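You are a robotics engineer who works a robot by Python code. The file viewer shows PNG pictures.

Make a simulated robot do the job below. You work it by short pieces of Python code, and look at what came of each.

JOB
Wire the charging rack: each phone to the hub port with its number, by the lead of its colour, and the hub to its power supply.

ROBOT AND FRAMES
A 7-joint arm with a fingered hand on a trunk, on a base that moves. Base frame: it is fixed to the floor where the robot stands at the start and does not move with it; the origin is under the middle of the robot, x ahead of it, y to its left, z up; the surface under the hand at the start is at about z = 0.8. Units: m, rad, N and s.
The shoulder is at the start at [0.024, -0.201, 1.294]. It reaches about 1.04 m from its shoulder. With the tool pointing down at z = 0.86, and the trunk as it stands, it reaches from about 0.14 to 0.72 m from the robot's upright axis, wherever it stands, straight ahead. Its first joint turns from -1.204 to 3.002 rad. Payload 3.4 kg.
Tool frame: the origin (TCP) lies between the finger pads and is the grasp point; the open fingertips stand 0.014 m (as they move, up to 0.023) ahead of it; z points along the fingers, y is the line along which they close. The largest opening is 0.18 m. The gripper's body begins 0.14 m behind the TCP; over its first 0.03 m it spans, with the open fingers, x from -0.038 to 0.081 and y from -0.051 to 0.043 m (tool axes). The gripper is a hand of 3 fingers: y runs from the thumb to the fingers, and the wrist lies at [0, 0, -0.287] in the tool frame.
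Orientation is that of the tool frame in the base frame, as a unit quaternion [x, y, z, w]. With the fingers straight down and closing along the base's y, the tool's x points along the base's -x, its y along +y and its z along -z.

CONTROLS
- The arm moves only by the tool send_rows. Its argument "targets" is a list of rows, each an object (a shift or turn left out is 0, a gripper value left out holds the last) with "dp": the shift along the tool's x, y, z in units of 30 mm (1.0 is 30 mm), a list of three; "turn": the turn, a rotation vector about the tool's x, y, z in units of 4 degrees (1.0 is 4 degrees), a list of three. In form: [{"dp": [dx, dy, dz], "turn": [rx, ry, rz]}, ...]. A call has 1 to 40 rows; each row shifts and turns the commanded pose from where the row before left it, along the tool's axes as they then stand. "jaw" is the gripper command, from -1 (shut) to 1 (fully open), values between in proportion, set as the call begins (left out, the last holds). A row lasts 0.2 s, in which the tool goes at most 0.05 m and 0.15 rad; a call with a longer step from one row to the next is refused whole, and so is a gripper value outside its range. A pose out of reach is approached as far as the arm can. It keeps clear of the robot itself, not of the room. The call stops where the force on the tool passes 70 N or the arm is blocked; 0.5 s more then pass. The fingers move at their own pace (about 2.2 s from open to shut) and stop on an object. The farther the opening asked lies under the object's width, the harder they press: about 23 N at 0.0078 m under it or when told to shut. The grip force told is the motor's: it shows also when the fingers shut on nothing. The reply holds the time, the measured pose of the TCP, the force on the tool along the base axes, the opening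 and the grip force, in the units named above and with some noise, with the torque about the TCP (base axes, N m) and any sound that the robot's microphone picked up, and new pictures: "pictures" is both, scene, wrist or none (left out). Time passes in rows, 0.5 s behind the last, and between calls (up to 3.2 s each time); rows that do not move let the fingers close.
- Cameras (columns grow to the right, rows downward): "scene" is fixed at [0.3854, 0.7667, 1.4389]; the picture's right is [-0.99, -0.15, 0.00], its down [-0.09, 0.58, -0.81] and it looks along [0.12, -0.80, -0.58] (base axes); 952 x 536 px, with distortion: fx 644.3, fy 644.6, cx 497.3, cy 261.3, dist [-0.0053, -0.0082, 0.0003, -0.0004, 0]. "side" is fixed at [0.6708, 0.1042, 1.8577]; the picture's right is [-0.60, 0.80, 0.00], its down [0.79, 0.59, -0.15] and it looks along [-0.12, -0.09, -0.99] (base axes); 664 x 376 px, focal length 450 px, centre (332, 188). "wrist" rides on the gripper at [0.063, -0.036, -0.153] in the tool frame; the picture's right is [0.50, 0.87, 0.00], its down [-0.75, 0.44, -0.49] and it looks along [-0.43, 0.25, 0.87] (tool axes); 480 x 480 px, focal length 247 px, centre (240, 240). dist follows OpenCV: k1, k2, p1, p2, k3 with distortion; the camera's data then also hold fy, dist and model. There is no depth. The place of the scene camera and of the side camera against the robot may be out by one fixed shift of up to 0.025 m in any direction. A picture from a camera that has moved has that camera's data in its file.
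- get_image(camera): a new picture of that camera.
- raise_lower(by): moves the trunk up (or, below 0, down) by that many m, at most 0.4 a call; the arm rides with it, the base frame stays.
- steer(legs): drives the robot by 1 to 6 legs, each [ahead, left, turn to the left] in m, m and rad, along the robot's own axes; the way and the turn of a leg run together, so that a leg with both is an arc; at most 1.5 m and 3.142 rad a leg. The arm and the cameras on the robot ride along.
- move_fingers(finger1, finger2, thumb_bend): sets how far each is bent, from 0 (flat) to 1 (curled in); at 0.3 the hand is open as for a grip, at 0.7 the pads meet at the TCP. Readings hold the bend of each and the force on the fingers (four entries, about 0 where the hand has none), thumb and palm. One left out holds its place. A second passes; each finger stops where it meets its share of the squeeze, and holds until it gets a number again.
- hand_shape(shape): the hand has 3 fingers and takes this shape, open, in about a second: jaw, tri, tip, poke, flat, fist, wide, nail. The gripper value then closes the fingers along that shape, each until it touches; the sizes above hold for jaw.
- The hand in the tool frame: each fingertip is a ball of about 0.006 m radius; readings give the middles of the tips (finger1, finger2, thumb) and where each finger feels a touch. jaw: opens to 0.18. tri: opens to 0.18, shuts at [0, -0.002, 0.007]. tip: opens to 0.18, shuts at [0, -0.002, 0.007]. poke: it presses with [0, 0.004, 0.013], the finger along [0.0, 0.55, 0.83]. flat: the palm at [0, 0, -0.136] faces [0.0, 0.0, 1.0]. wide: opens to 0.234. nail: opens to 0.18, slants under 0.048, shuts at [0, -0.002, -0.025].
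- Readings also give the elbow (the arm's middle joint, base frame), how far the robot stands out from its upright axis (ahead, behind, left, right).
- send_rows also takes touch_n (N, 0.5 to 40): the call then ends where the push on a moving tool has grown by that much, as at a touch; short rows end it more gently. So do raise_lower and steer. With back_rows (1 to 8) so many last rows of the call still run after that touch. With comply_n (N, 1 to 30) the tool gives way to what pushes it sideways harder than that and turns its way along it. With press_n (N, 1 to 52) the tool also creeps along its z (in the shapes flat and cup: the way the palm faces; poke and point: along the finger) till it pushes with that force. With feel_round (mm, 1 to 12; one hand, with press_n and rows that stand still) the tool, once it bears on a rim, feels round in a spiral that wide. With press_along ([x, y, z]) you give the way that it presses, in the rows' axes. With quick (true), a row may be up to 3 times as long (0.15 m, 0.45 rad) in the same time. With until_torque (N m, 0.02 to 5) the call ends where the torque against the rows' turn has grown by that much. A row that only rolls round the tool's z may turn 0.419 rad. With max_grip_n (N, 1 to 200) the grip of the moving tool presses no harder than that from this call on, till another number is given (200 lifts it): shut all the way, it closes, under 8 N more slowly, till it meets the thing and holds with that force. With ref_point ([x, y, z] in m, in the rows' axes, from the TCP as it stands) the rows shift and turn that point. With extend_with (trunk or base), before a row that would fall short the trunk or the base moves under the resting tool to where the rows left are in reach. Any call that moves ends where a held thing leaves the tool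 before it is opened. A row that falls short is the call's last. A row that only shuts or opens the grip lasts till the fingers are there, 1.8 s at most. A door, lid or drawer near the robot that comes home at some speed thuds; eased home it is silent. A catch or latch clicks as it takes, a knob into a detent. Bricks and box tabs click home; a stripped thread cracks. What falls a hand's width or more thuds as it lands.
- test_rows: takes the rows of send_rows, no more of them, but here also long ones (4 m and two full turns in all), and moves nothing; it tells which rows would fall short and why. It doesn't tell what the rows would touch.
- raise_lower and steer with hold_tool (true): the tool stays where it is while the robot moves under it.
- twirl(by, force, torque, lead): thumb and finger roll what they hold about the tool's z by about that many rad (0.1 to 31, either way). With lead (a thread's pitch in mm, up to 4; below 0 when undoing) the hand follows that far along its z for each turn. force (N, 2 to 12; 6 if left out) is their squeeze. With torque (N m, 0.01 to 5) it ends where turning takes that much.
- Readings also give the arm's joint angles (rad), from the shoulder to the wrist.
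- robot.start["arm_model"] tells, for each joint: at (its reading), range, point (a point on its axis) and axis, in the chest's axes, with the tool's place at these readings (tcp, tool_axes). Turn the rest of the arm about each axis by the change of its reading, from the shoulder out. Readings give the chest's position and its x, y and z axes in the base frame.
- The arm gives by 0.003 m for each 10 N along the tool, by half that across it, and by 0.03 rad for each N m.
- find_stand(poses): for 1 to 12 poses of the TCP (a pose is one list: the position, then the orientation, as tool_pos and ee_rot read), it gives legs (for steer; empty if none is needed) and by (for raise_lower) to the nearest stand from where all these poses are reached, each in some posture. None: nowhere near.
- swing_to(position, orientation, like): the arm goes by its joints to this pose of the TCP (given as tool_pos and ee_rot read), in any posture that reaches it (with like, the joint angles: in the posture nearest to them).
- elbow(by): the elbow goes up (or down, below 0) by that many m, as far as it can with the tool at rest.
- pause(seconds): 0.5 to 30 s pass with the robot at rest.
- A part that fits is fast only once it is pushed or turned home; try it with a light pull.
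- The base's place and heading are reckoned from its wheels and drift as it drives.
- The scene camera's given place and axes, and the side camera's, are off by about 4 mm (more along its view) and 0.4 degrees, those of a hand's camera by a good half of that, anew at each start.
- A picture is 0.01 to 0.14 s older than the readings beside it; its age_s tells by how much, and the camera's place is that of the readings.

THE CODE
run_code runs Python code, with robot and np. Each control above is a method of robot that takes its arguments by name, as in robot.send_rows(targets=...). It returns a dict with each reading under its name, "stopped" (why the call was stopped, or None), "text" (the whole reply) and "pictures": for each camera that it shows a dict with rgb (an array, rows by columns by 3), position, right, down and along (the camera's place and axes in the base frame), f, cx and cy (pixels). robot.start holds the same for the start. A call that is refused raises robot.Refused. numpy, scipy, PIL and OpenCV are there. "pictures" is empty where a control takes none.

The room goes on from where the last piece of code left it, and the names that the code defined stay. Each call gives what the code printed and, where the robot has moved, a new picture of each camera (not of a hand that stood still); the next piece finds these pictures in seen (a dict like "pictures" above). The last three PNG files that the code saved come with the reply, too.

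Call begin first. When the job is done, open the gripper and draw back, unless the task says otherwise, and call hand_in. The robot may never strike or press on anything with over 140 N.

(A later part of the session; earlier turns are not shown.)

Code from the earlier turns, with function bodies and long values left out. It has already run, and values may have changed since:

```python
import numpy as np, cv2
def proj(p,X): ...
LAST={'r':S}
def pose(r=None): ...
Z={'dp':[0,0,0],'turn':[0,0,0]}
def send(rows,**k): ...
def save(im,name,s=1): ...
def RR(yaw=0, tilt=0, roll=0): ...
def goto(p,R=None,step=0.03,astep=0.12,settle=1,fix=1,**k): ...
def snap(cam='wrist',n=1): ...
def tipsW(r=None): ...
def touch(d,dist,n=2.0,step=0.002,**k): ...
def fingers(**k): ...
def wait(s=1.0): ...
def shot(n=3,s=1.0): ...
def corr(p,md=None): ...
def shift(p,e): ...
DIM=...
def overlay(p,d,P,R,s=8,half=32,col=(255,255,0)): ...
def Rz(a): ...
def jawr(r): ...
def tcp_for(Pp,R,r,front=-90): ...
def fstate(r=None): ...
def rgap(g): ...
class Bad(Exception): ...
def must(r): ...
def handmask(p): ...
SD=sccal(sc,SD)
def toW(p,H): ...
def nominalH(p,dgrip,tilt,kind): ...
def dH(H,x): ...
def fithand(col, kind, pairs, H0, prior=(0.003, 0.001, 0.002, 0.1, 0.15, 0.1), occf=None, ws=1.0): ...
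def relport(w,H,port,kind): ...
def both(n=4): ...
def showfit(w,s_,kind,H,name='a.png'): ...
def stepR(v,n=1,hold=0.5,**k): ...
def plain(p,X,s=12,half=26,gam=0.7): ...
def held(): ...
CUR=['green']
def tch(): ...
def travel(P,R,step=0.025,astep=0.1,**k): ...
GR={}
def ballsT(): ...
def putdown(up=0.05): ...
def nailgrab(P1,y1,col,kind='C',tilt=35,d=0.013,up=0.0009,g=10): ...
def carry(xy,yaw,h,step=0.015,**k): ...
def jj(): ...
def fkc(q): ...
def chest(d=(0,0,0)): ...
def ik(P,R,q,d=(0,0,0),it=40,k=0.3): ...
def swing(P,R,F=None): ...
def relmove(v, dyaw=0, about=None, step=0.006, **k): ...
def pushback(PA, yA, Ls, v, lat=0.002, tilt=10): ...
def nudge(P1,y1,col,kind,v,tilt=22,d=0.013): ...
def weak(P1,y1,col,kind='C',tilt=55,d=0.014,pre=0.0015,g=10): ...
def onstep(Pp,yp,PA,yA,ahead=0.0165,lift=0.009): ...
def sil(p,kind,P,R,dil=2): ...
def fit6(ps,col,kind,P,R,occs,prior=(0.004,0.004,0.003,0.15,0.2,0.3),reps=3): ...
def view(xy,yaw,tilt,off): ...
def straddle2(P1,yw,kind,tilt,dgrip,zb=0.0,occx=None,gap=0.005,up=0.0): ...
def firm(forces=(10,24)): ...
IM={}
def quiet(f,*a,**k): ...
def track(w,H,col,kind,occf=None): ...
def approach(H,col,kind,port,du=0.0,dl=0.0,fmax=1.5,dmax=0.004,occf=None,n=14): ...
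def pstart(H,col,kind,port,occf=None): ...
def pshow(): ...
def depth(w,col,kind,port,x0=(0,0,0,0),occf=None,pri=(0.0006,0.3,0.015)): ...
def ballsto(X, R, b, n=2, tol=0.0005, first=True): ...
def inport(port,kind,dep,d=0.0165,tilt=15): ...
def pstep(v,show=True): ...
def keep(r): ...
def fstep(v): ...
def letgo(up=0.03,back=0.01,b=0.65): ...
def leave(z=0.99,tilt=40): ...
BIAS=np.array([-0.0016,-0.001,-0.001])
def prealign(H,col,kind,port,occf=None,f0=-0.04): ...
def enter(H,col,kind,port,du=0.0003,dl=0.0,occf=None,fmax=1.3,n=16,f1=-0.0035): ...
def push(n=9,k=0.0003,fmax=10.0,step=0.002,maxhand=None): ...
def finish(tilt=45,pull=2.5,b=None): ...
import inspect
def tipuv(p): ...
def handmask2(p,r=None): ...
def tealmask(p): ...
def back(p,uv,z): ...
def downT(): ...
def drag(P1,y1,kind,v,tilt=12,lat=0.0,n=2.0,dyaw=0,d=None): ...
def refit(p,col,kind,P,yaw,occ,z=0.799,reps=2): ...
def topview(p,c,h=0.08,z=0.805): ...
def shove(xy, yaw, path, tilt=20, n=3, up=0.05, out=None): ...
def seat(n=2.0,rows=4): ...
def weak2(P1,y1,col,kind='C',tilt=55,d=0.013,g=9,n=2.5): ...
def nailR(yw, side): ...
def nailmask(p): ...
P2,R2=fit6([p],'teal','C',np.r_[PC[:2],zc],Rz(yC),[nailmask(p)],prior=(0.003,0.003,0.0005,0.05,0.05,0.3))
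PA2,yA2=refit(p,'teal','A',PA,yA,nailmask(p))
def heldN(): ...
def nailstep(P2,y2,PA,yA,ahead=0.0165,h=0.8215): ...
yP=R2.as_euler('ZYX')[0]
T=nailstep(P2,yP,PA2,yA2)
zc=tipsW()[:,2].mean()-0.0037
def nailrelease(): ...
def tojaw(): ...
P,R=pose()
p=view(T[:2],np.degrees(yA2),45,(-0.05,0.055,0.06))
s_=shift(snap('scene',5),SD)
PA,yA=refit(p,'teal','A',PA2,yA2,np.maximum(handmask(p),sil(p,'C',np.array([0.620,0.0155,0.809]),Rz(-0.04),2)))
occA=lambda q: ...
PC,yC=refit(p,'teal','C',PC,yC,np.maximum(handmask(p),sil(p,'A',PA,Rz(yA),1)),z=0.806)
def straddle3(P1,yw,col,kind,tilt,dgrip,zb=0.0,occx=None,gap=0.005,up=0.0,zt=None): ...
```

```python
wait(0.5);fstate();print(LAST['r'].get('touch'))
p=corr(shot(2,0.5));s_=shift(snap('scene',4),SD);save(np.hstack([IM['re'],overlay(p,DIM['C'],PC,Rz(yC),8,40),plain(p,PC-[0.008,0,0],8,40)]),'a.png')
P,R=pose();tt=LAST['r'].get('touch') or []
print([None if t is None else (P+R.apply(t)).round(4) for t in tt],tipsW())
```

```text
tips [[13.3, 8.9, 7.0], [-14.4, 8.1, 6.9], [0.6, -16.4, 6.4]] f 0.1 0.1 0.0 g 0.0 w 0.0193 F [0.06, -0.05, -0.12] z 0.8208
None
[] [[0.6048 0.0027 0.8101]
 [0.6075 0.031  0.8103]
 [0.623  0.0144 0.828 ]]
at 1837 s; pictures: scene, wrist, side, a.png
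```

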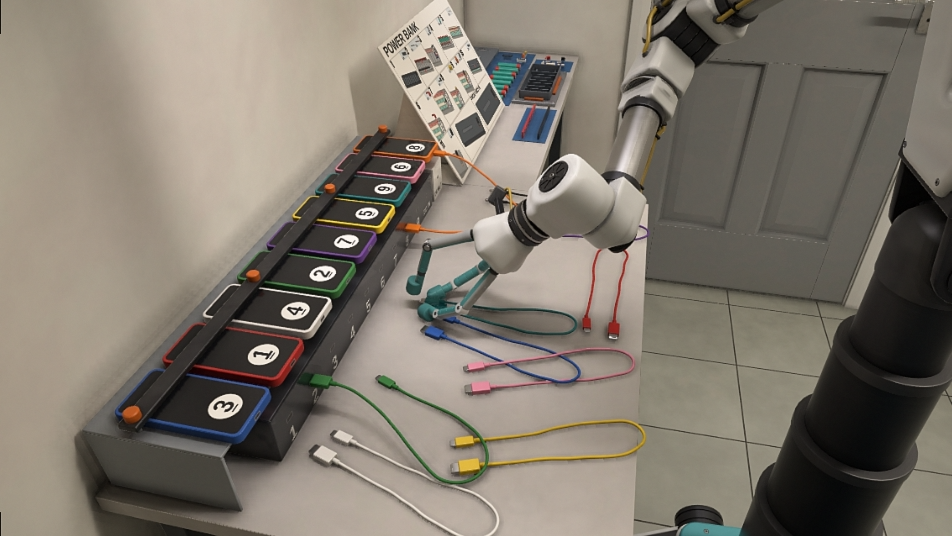

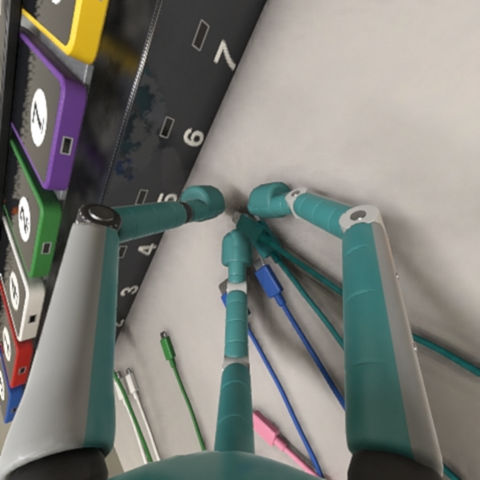

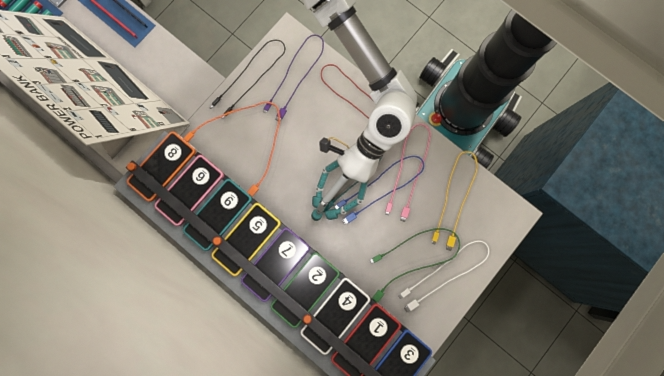

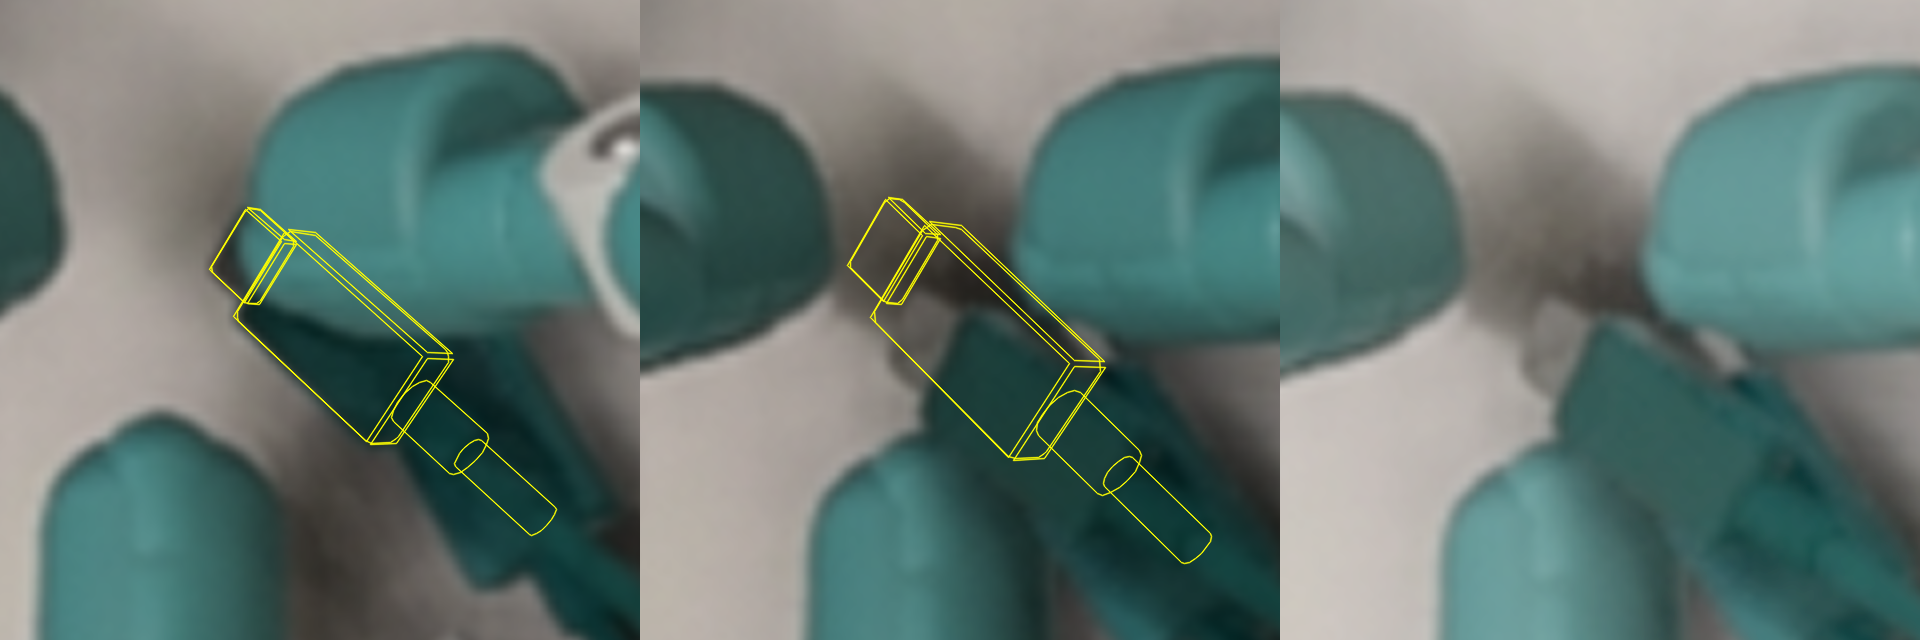

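```python
P2,R2=fit6([p],'teal','C',PC+[-0.009,0.001,0.0005],Rz(yC),[tealmask(p)],prior=(0.004,0.004,0.0005,0.05,0.05,0.2))
save(np.hstack([overlay(p,DIM['C'],P2,R2,10,32),overlay(p,DIM['A'],PA,Rz(yA),10,32),overlay(s_,DIM['C'],P2,R2,16,20)]),'a.png')
```

```text
pose [0.6092 0.0175 0.8093] yaw,pitch(down),roll [-2.6 -1.9 -2.1] rms 7.8
at 1837 s; pictures: a.png
```

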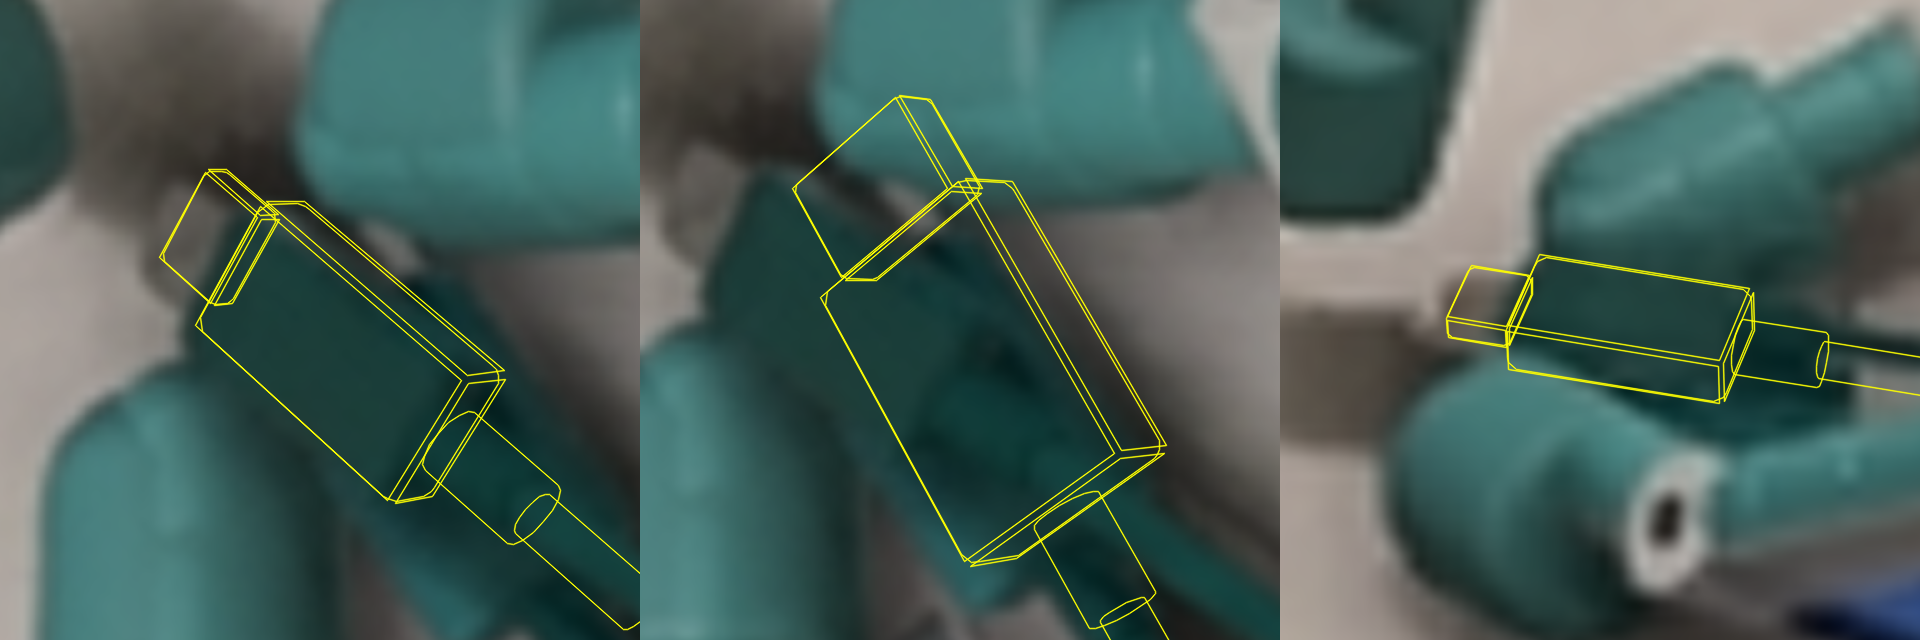

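```python
relmove(np.array([-0.0025,0.002,0.0]),step=0.002);print(tipsW()[:2])
send([Z],max_grip_n=8);fingers(thumb_bend=0.55);fingers(finger1=0.78,finger2=0.78);fstate();fingers(thumb_bend=0.53);fstate();tch()
p=corr(shot(2,0.5));ims=[plain(p,P2-[0.008,0,0],8,40)]
if min(LAST['r']['finger forces'][:2])>1.5:
    relmove(np.array([0.0095,-0.0005,0.0]),step=0.002);fstate();p=corr(shot(2,0.5));ims.append(plain(p,P2,8,40));ims.append(plain(shift(snap('scene',4),SD),P2,16,20))
save(np.hstack(ims),'a.png')
```

```text
[[0.6015 0.0048 0.8082]
 [0.6042 0.0331 0.8084]]
tips [[9.8, 3.3, 6.0], [-9.9, 5.1, 5.7], [-0.6, -40.3, 6.9]] f 3.8 3.7 0.1 g 3.5 w 0.0298 F [0.11, 0.14, -0.06] z 0.819
tips [[9.8, 3.3, 6.0], [-9.9, 5.1, 5.7], [-0.3, -43.7, 7.1]] f 3.6 3.7 0.0 g 3.4 w 0.0346 F [-0.05, 0.13, -0.21] z 0.819
   touch [[5.7, 4.2, 6.2], [-6.3, 4.0, 5.8]] below centre [ 0.8 -0.7] tip z [0.8124 0.8114]
tips [[9.8, 3.3, 6.0], [-9.9, 5.1, 5.7], [-0.3, -43.7, 7.1]] f 3.7 3.7 0.0 g 3.8 w 0.0346 F [-0.3, 0.3, 0.2] z 0.8212
at 1845 s; pictures: scene, wrist, side, a.png
```

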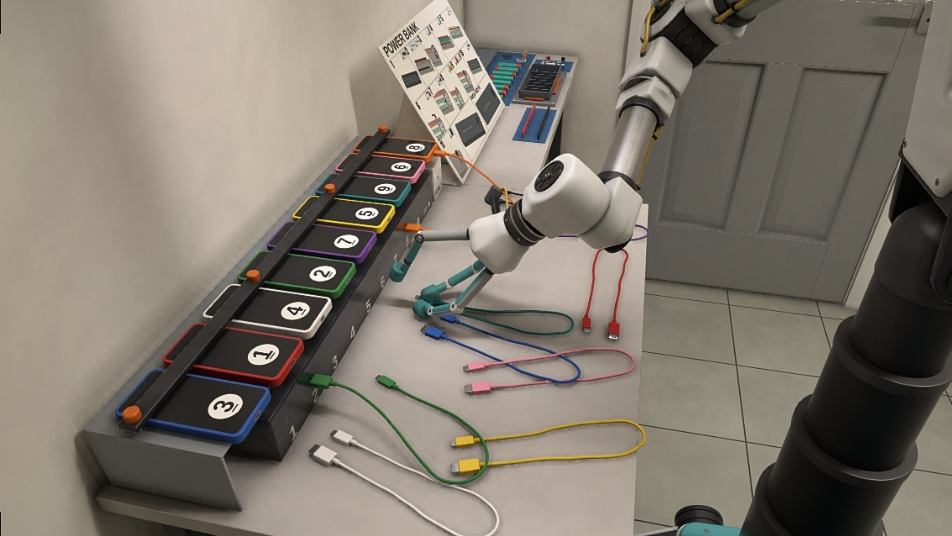

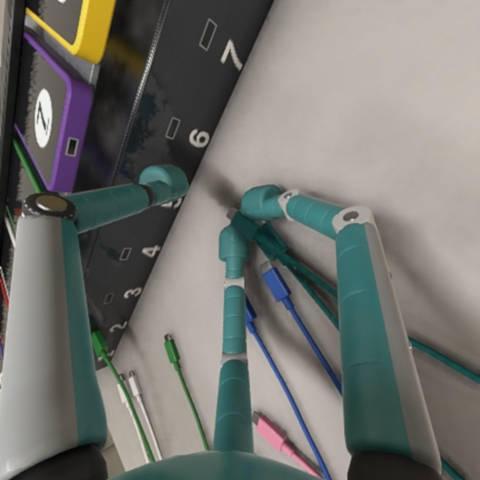

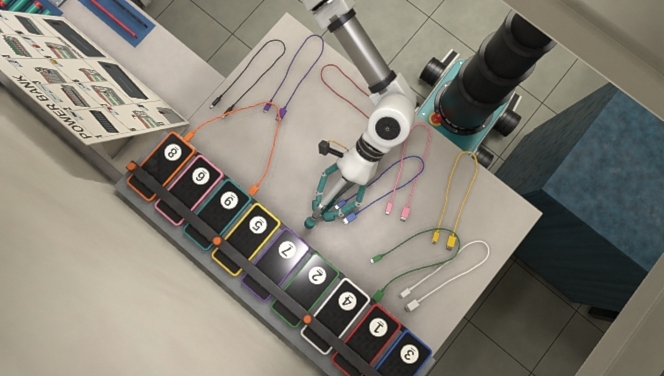

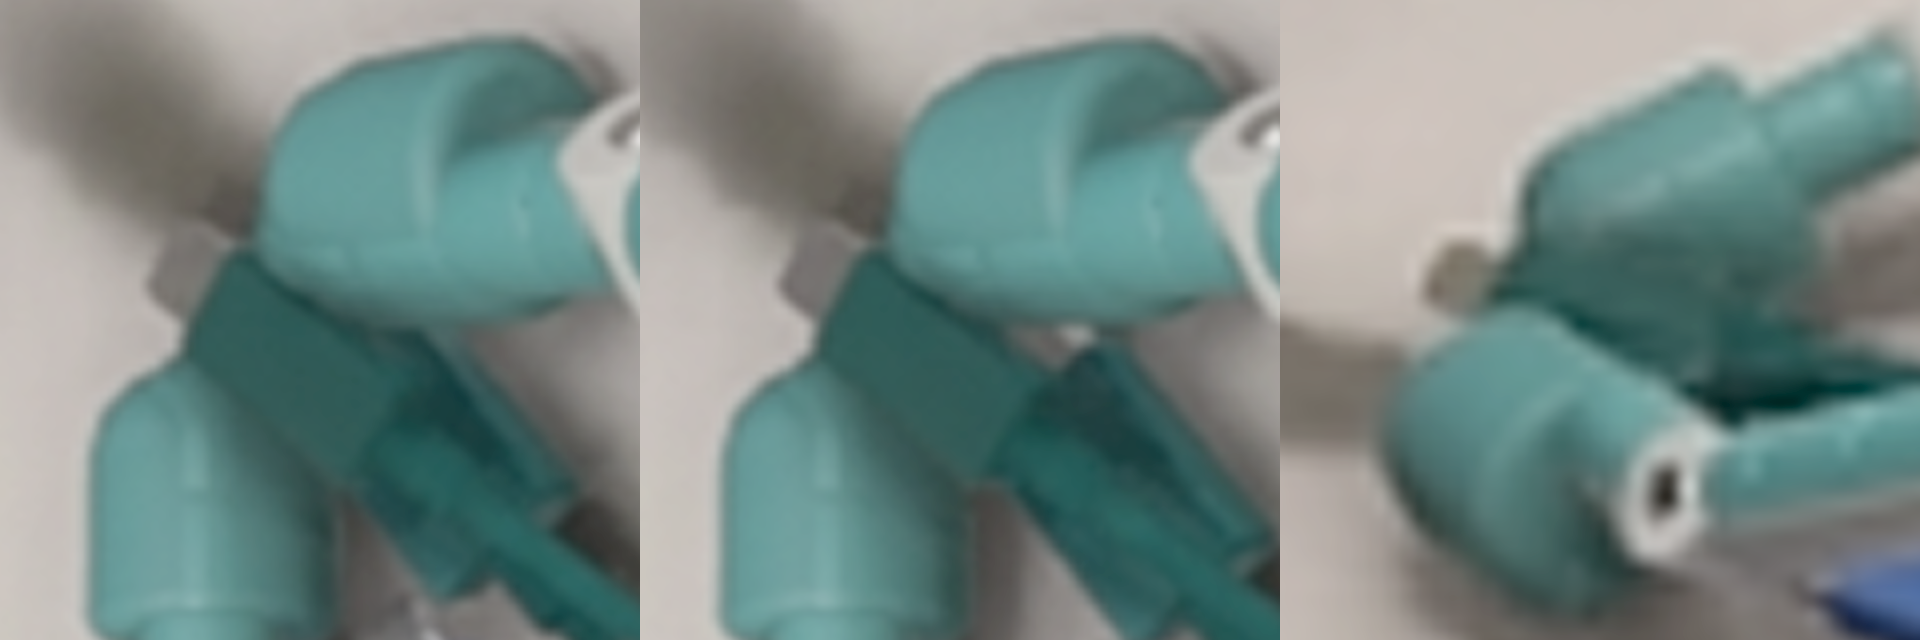

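```python
s_=shift(snap('scene',4),SD)
P2,R2=fit6([p],'teal','C',np.array([0.618,0.018,0.8125]),Rz(yC),[tealmask(p)],prior=(0.004,0.004,0.0005,0.05,0.1,0.2))
T=tipsW();c=(T[0]+T[1])/2;print(c,R2.inv().apply(c-P2)*1000)
save(np.hstack([overlay(p,DIM['C'],P2,R2,10,32),overlay(s_,DIM['C'],P2,R2,16,20)]),'a.png')
```

```text
pose [0.6178 0.019  0.8126] yaw,pitch(down),roll [-5.5 -2.7 -0.3] rms 6.8
[0.6135 0.0186 0.814 ] [-4.1941 -0.8952  1.5646]
at 1845 s; pictures: a.png
```

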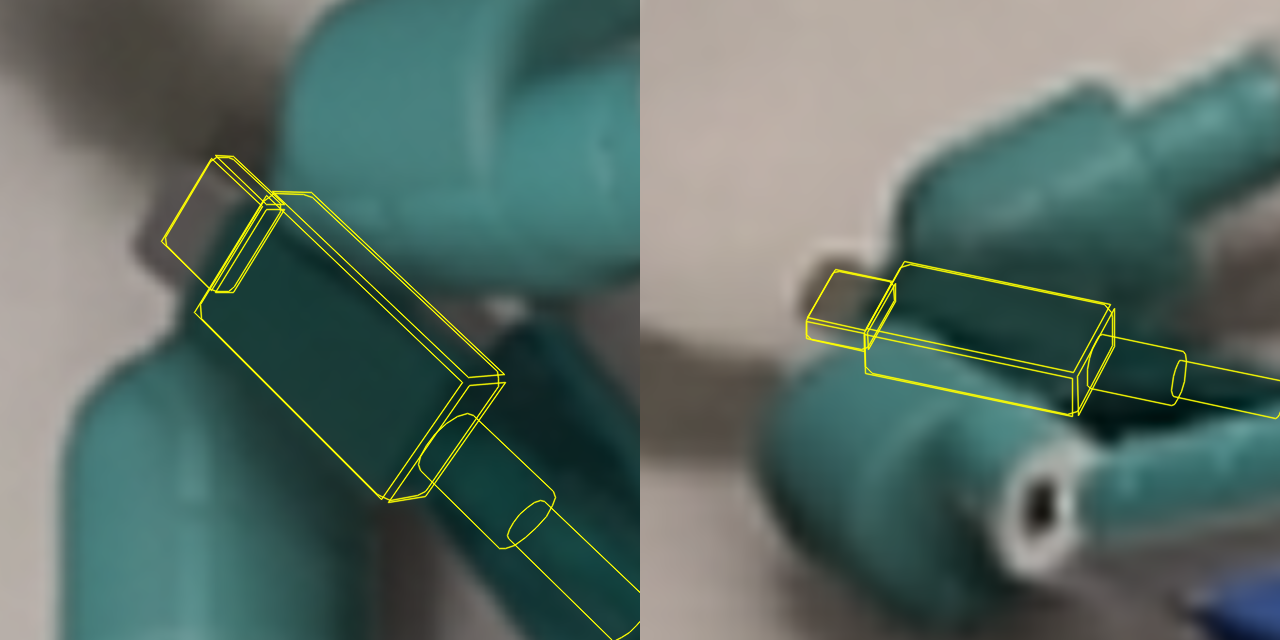

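```python
relmove(np.array([0,0,-0.0018]),step=0.001)
fingers(finger1=0.66,finger2=0.66);fingers(finger1=0.66,finger2=0.66);fstate();print(tipsW()[:2])
p=corr(shot(2,0.5));ims=[plain(p,P2-[0.008,0,0],8,40)]
P3,R3=fit6([p],'teal','C',np.array([0.618,0.020,0.8092]),Rz(yC),[tealmask(p)],prior=(0.004,0.004,0.0004,0.05,0.05,0.2));ims.append(overlay(p,DIM['C'],P3,R3,8,40))
save(np.hstack(ims),'a.png')
```

```text
tips [[13.4, 8.1, 7.3], [-12.9, 7.2, 7.0], [-0.3, -43.7, 7.1]] f 0.0 0.0 0.0 g 0.0 w 0.0392 F [0.0, 0.11, -0.15] z 0.8181
[[0.6095 0.0041 0.8072]
 [0.6122 0.0303 0.8081]]
pose [0.6161 0.0166 0.8092] yaw,pitch(down),roll [-6.7  0.1 -0.5] rms 7.3
at 1848 s; pictures: scene, wrist, side, a.png
```

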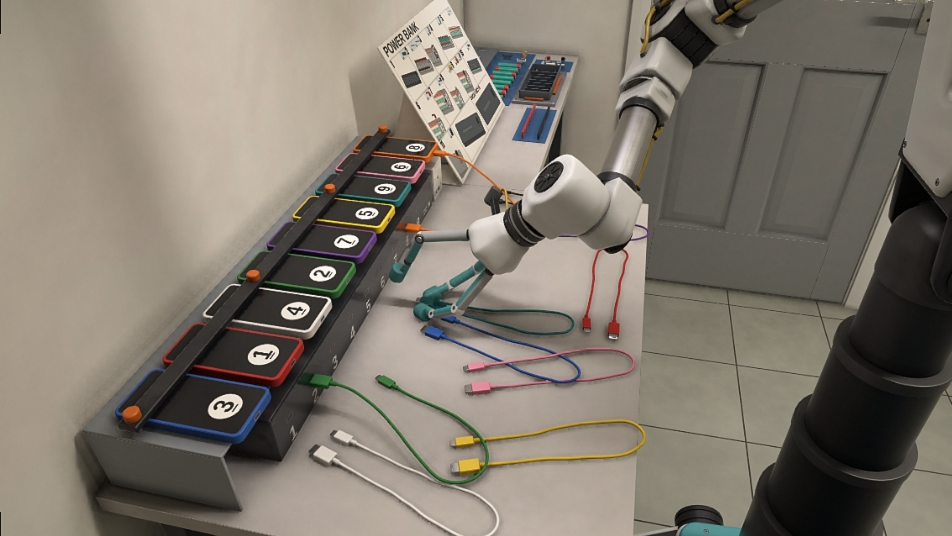

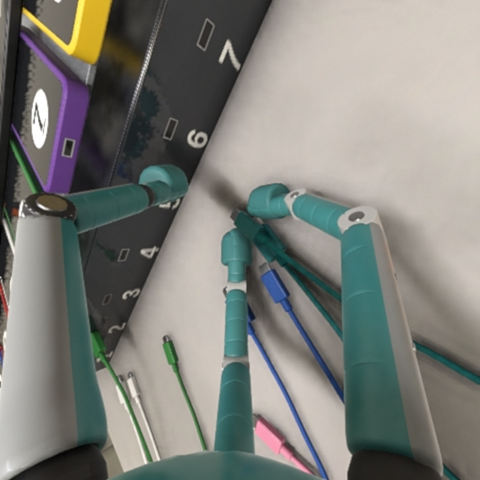

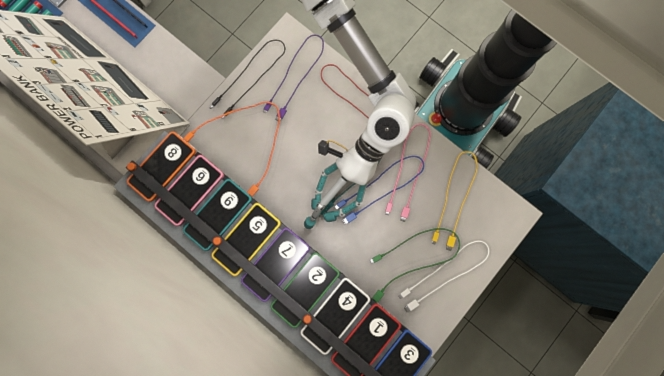

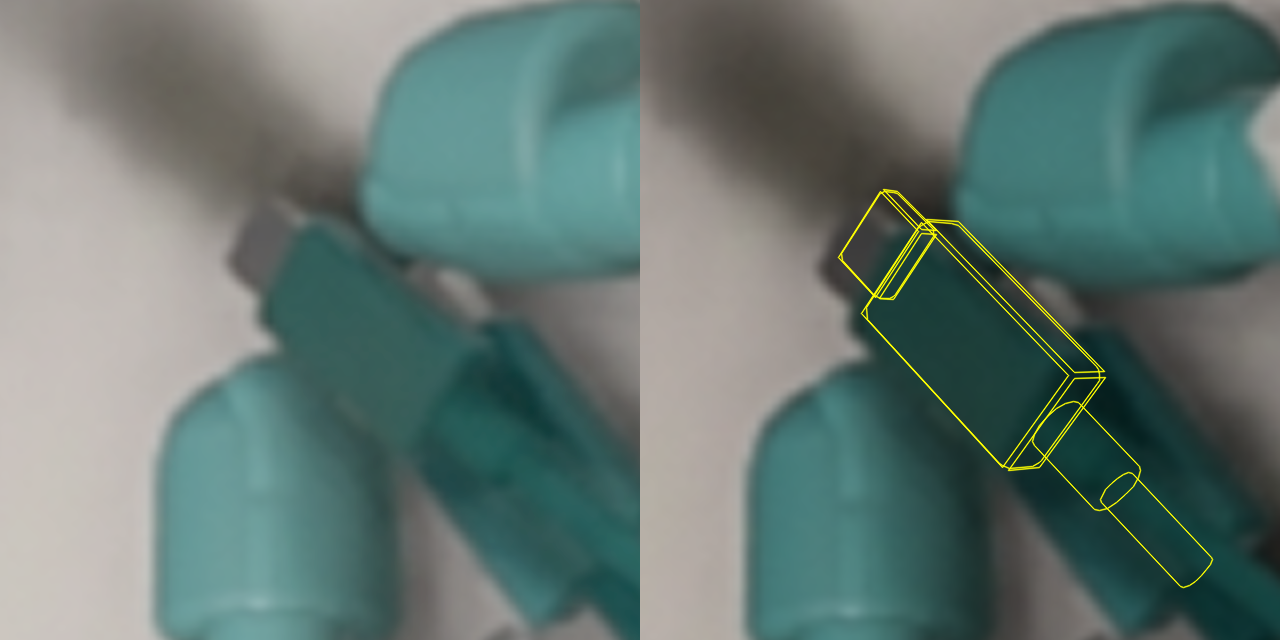

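```python
relmove(np.array([0,0,0.0012]),step=0.002);fingers(finger1=0.652,finger2=0.652)
relmove(Rz(yC).apply([-0.0085,0.0,0]),step=0.002);print(tipsW()[:2])
p=corr(shot(2,0.5));ims=[plain(p,P2-[0.008,0,0],8,40)]
firm((10,));tch()
p=corr(shot(2,0.5));ims+=[plain(p,P2-[0.008,0,0],8,40),plain(shift(snap('scene',4),SD),P2,16,20)]
save(np.hstack(ims),'a.png')
```

```text
[[0.6008 0.0035 0.809 ]
 [0.6052 0.0331 0.8088]]
tips [[10.9, 3.6, 5.4], [-9.8, 2.3, 5.5], [-0.2, -44.2, 7.0]] f 4.2 4.2 0.0 g 4.4 w 0.0348 F [0.07, 0.27, 0.33] z 0.8199
   touch [[6.8, 3.6, 5.0], [-4.8, 3.4, 4.9]] below centre [-0.3  0.4] tip z [0.8134 0.8143]
at 1857 s; pictures: scene, wrist, side, a.png
```

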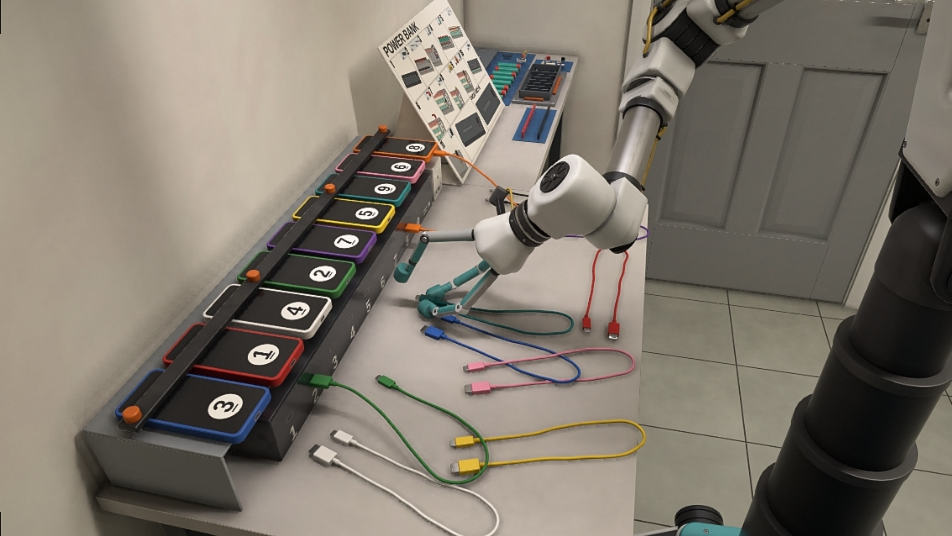

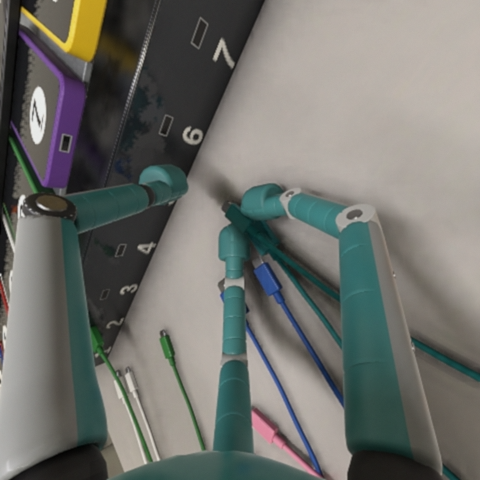

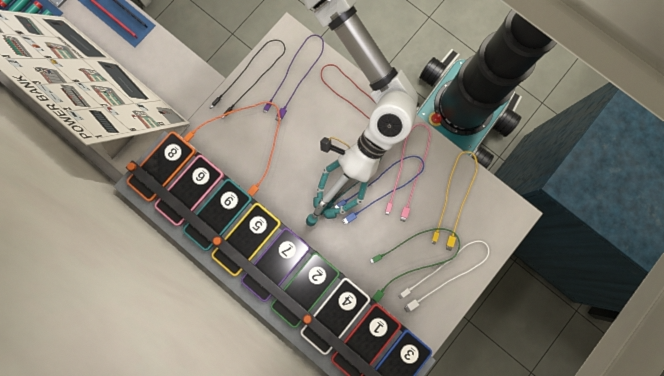

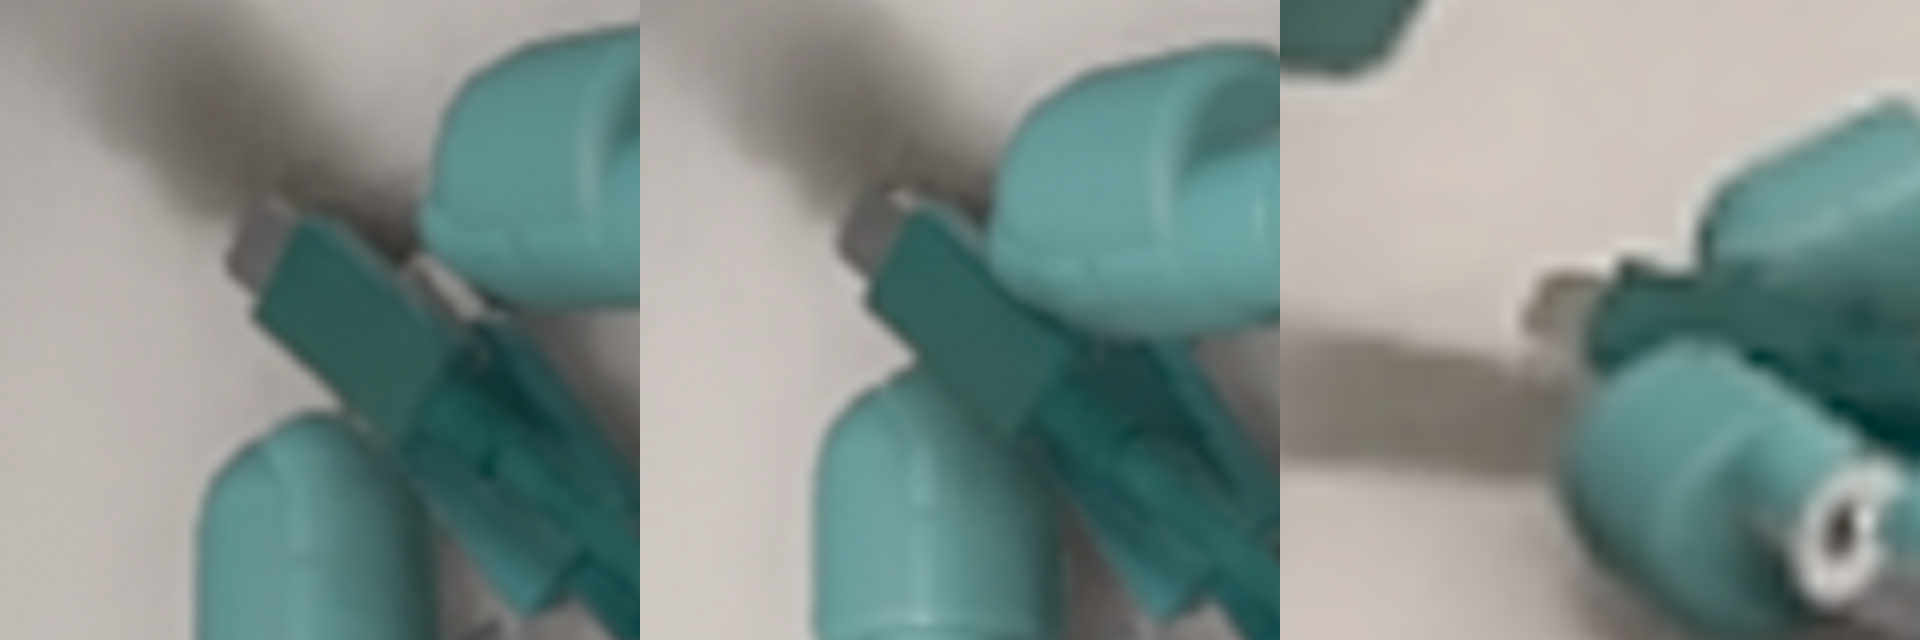

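```python
def tighten(gs=(24,40),tb=0.52):
    for g in gs:
        send([Z],max_grip_n=g);fingers(finger1=0.85,finger2=0.85);tb-=0.02;fingers(thumb_bend=tb);fstate()
        if min(LAST['r']['finger forces'][:2])<0.18*g: raise Bad('no firm grip')
tighten();tch()
GR.update(col='teal',kind='C',tilt=45,d=0.013,strong=True)
relmove(np.array([-0.01,-0.005,0.025]),step=0.005);held()
w,s_=both()
H0=dH(nominalH(w,0.013,45,'C'),np.array([0,0,0.003,0,0,0]))
H=fithand('teal','C',[(w,s_)],H0,occf=tealmask);showfit(w,s_,'C',H)
```

```text
tips [[9.4, 1.5, 4.2], [-9.1, 0.0, 4.6], [-0.4, -51.0, 7.0]] f 8.8 8.8 0.0 g 8.8 w 0.0382 F [-0.39, 0.23, 0.07] z 0.8198
tips [[9.7, 0.4, 3.9], [-9.0, -4.0, 3.7], [0.3, -56.9, 7.1]] f 9.5 9.5 0.1 g 9.4 w 0.0425 F [-0.08, 0.18, 0.0] z 0.8198
   touch [[7.2, -1.1, 3.8], [-5.3, -2.9, 3.7]] below centre [-1.1  0.7] tip z [0.8167 0.8201]
reg ['h4', 'h5', 'h6', 'h7', 'pgreen', 'Lpurple', 'pyellow'] shift mm [-0.2  0.6 -0.1] res px 0.21
in hand: d(f,l,u) mm [ 0.  -0.7  0.2] roll,pitch,yaw [ 1.4 -3.3 -7. ] +- [0.45 0.25 0.5 ] [3.2 2.3 1.3] rms 6.8
at 1865 s; pictures: scene, wrist, side, a.png
```

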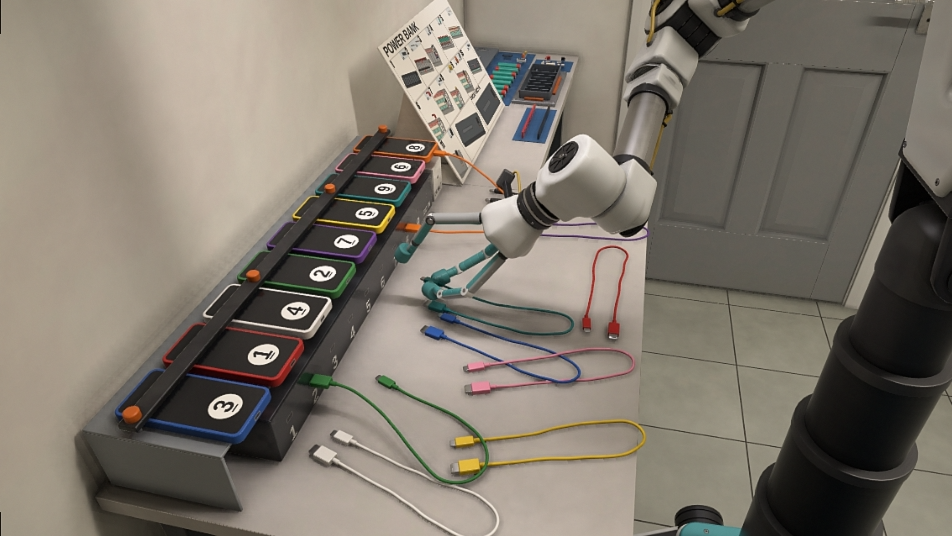

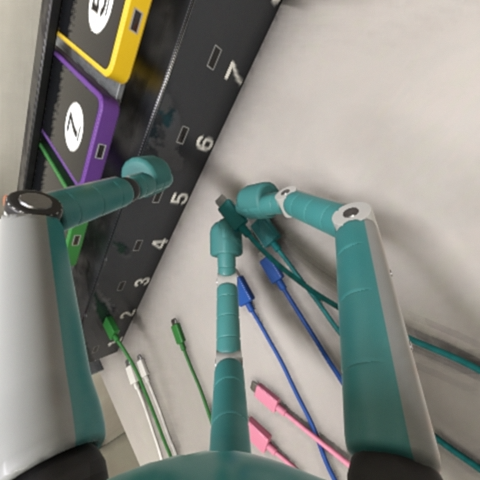

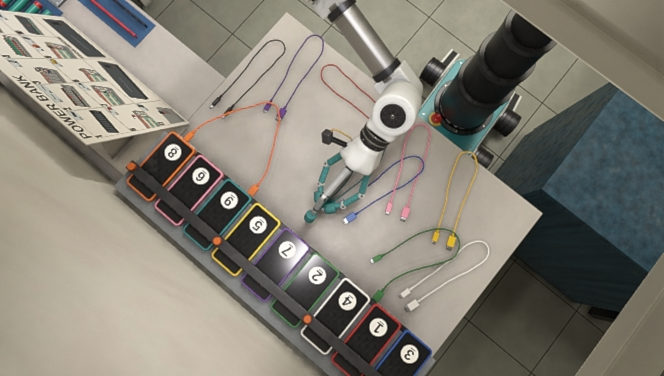

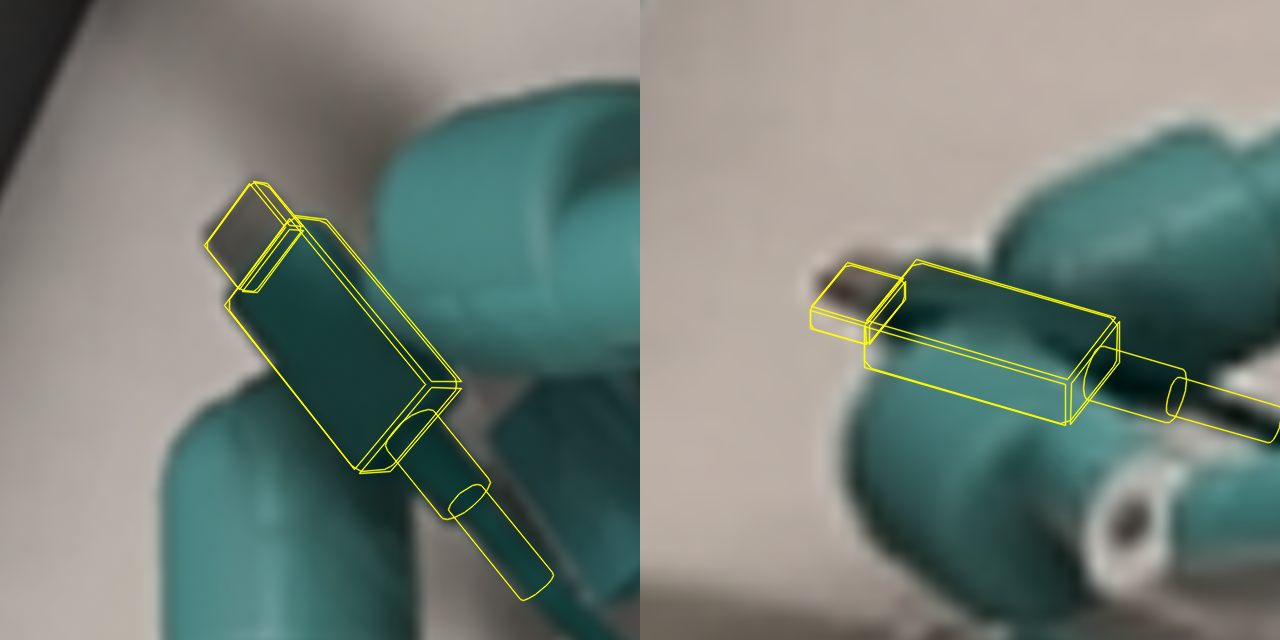

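```python
def handmask2(p,r=None):
    r=r or p.get('r') or LAST['r'];P,R=p['tool'];T=np.array(r['fingertips']);m=np.zeros(p['rgb'].shape[:2],np.uint8)
    for t,a in zip(T,(30,150,-90)):
        e=np.array([np.cos(np.radians(a)),np.sin(np.radians(a)),0]);ez=np.array([0,0,1.]);rr=t@e;t=t+BIAS
        j1=t+0.030*e-0.032*ez;j2=np.array(e)*(0.047+0.55*rr)-0.079*ez;j3=0.028*e-0.14*ez
        for A,B,ra in[(t+0.0055*e+0.0005*ez,t+0.016*e-0.010*ez,0.0092),(t,j1,0.006),(j1,j2,0.008),(j2,j3,0.010)]:
            for s in np.linspace(0,1,12):
                X=P+R.apply(A+(B-A)*s);z=(X-p['position'])@p['along']
                if z>0.02: cv2.circle(m,tuple(np.round(proj(p,X)*16).astype(int).tolist()),int(16*(ra*p['f']/z+0.3)),1,-1,cv2.LINE_8,4)
    return m
def outline(p,m):
    q_=dict(p);q_['rgb']=p['rgb'].copy();cs,_=cv2.findContours(m,cv2.RETR_LIST,cv2.CHAIN_APPROX_NONE);cv2.drawContours(q_['rgb'],cs,-1,(255,0,0),1);return q_
carry((0.585,-0.01),-3,0.08)
carry((0.59,-0.13),3,0.095)
for i in range(3): fingers(thumb_bend=0.0)
held();fstate()
w,s_=both();H=fithand('teal','C',[(w,s_)],H,occf=tealmask);P_,R_=toW(w,H)
save(np.hstack([overlay(w,DIM['C'],P_,R_,10,32),overlay(s_,DIM['C'],P_,R_,20,16),plain(outline(s_,handmask2(s_)),P_,16,20)]),'a.png');relport(w,H,'pteal','C')
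```

```text
at [ 0.585 -0.01 ] -3 0.08 F [0.2, 0.0, 0.2] ff [9.5, 9.5]
at [ 0.59 -0.13] 3 0.095 F [0.2, -0.6, 0.0] ff [9.4, 9.4]
tips [[9.7, 0.4, 3.9], [-9.0, -4.0, 3.7], [-0.1, -138.1, -14.3]] f 9.6 9.4 0.0 g 9.4 w 0.1247 F [-0.07, -0.06, -0.45] z 0.9031
reg ['h7', 'h9', 'dcin', 'pyellow', 'Lyellow', 'pteal', 'Lteal', 'ppink'] shift mm [ 0.7 -0.2  0.2] res px 0.15
in hand: d(f,l,u) mm [-0.8 -0.6  2. ] roll,pitch,yaw [ 3.4 -4.4 -1.3] +- [0.3  0.26 0.47] [2.8 2.  1. ] rms 7.5
nose to pteal (f,l,u) mm [-73.2    4.59   6.52] roll,pitch,yaw [ 5.4 -7.8 -1.9]
at 1873 s; pictures: scene, wrist, side, a.png
```

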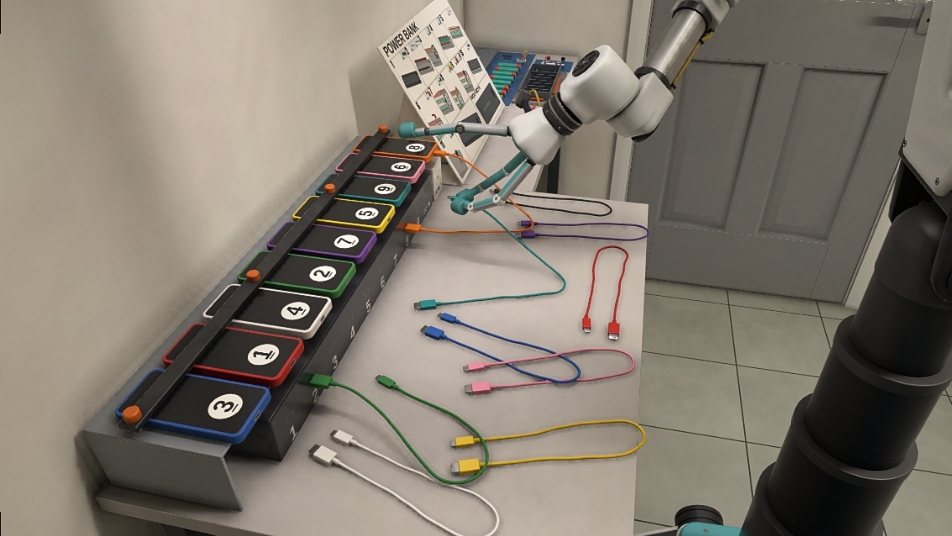

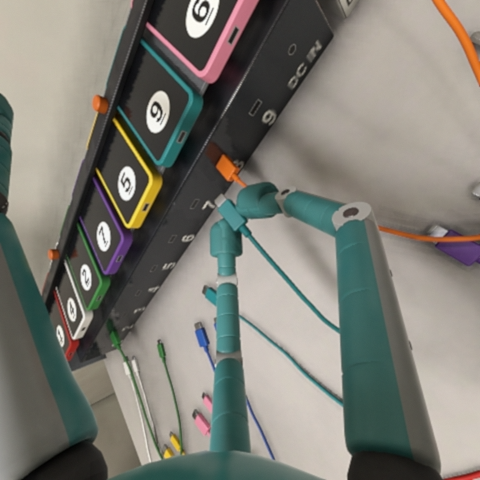

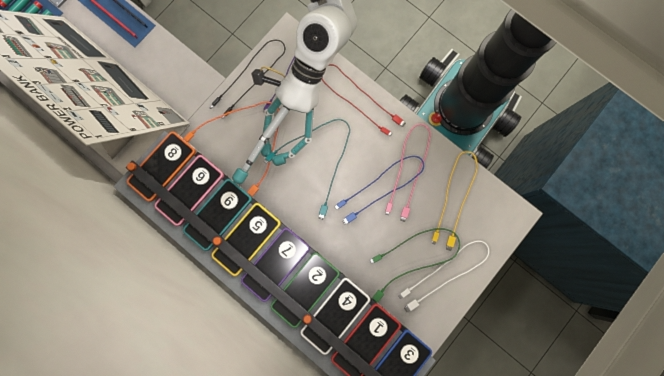

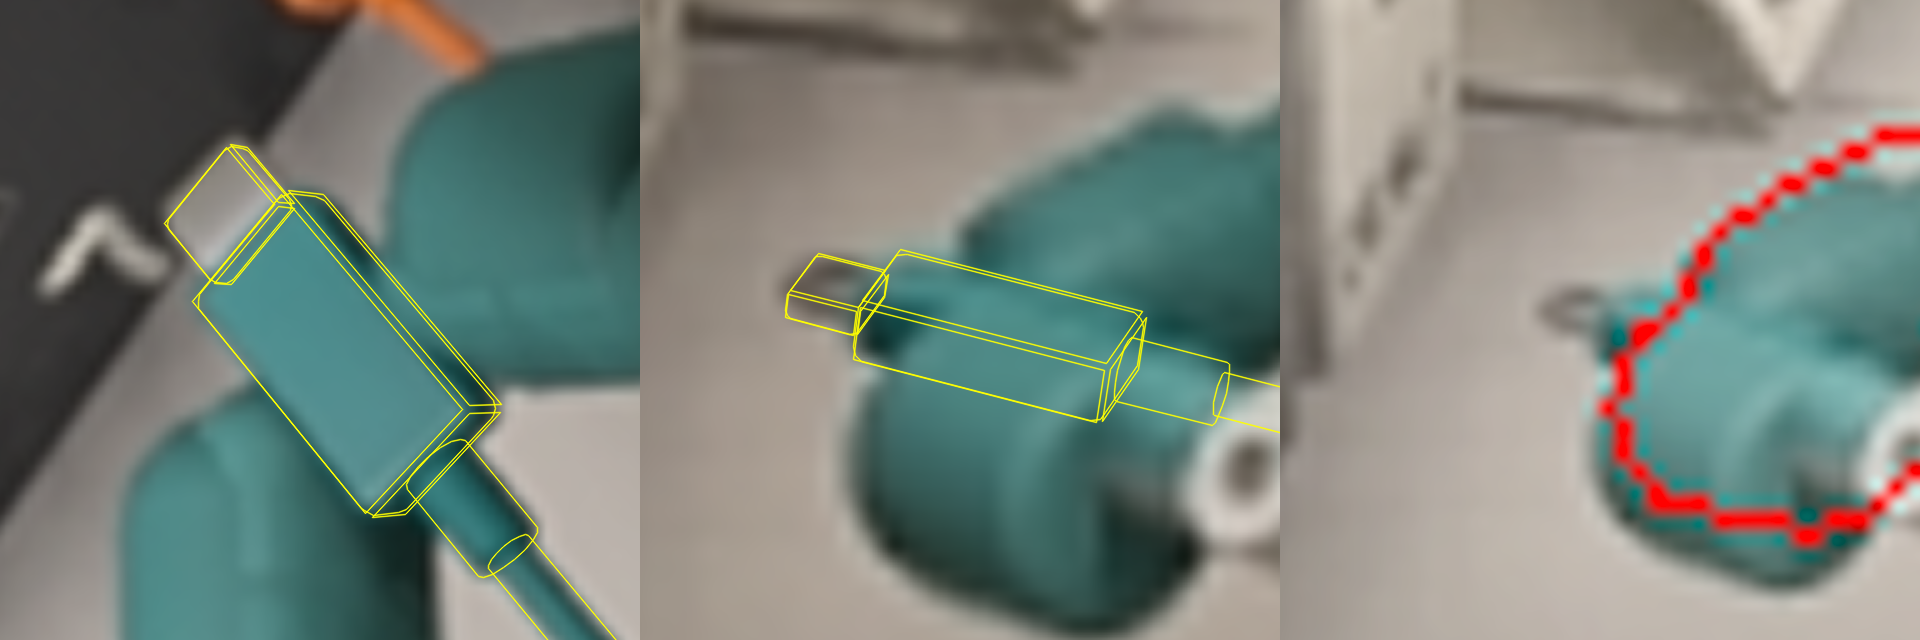

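```python
src=inspect.getsource(handmask2).replace("(t+0.0055*e+0.0005*ez,t+0.016*e-0.010*ez,0.0092)","(t+0.0062*e+0.002*ez,t+0.017*e-0.009*ez,0.0102)");exec(src)
H,w=prealign(H,'teal','C','pteal',occf=tealmask)
```

```text
q [1.03, 1.13, -1.73, 2.02, 0.29, -0.9, -1.81] elbow [0.21, -0.38, 1.27]
reg ['h7', 'h9', 'dcin', 'ppurple', 'pyellow', 'Lyellow', 'pteal', 'Lteal', 'ppink'] shift mm [0.5 1.7 1.9] res px 0.15
in hand: d(f,l,u) mm [-0.1  0.2  0.7] roll,pitch,yaw [ 5.8 -0.7  0.6] +- [0.54 0.57 1.01] [5.3 4.4 1.8] rms 14.5
nose to pteal (f,l,u) mm [-38.35   1.33   4.09] roll,pitch,yaw [ 5.7 -0.9  0.6]
aligned [-11.36  -0.94   0.42]
reg ['dcin', 'dcout', 'Lpurple', 'pyellow', 'Lyellow', 'Lteal', 'ppink', 'Lpink'] shift mm [ 0.7  0.5 -0.2] res px 0.18
in hand: d(f,l,u) mm [ 0.2 -0.3  0.1] roll,pitch,yaw [-1.8 -1.9 -1.6] +- [0.37 0.37 0.77] [4.3 2.4 1.1] rms 10.1
nose to pteal (f,l,u) mm [-11.28  -1.46   0.66] roll,pitch,yaw [-1.8 -1.9 -1.5]
at 1881 s; pictures: scene, wrist, side, b.png
```

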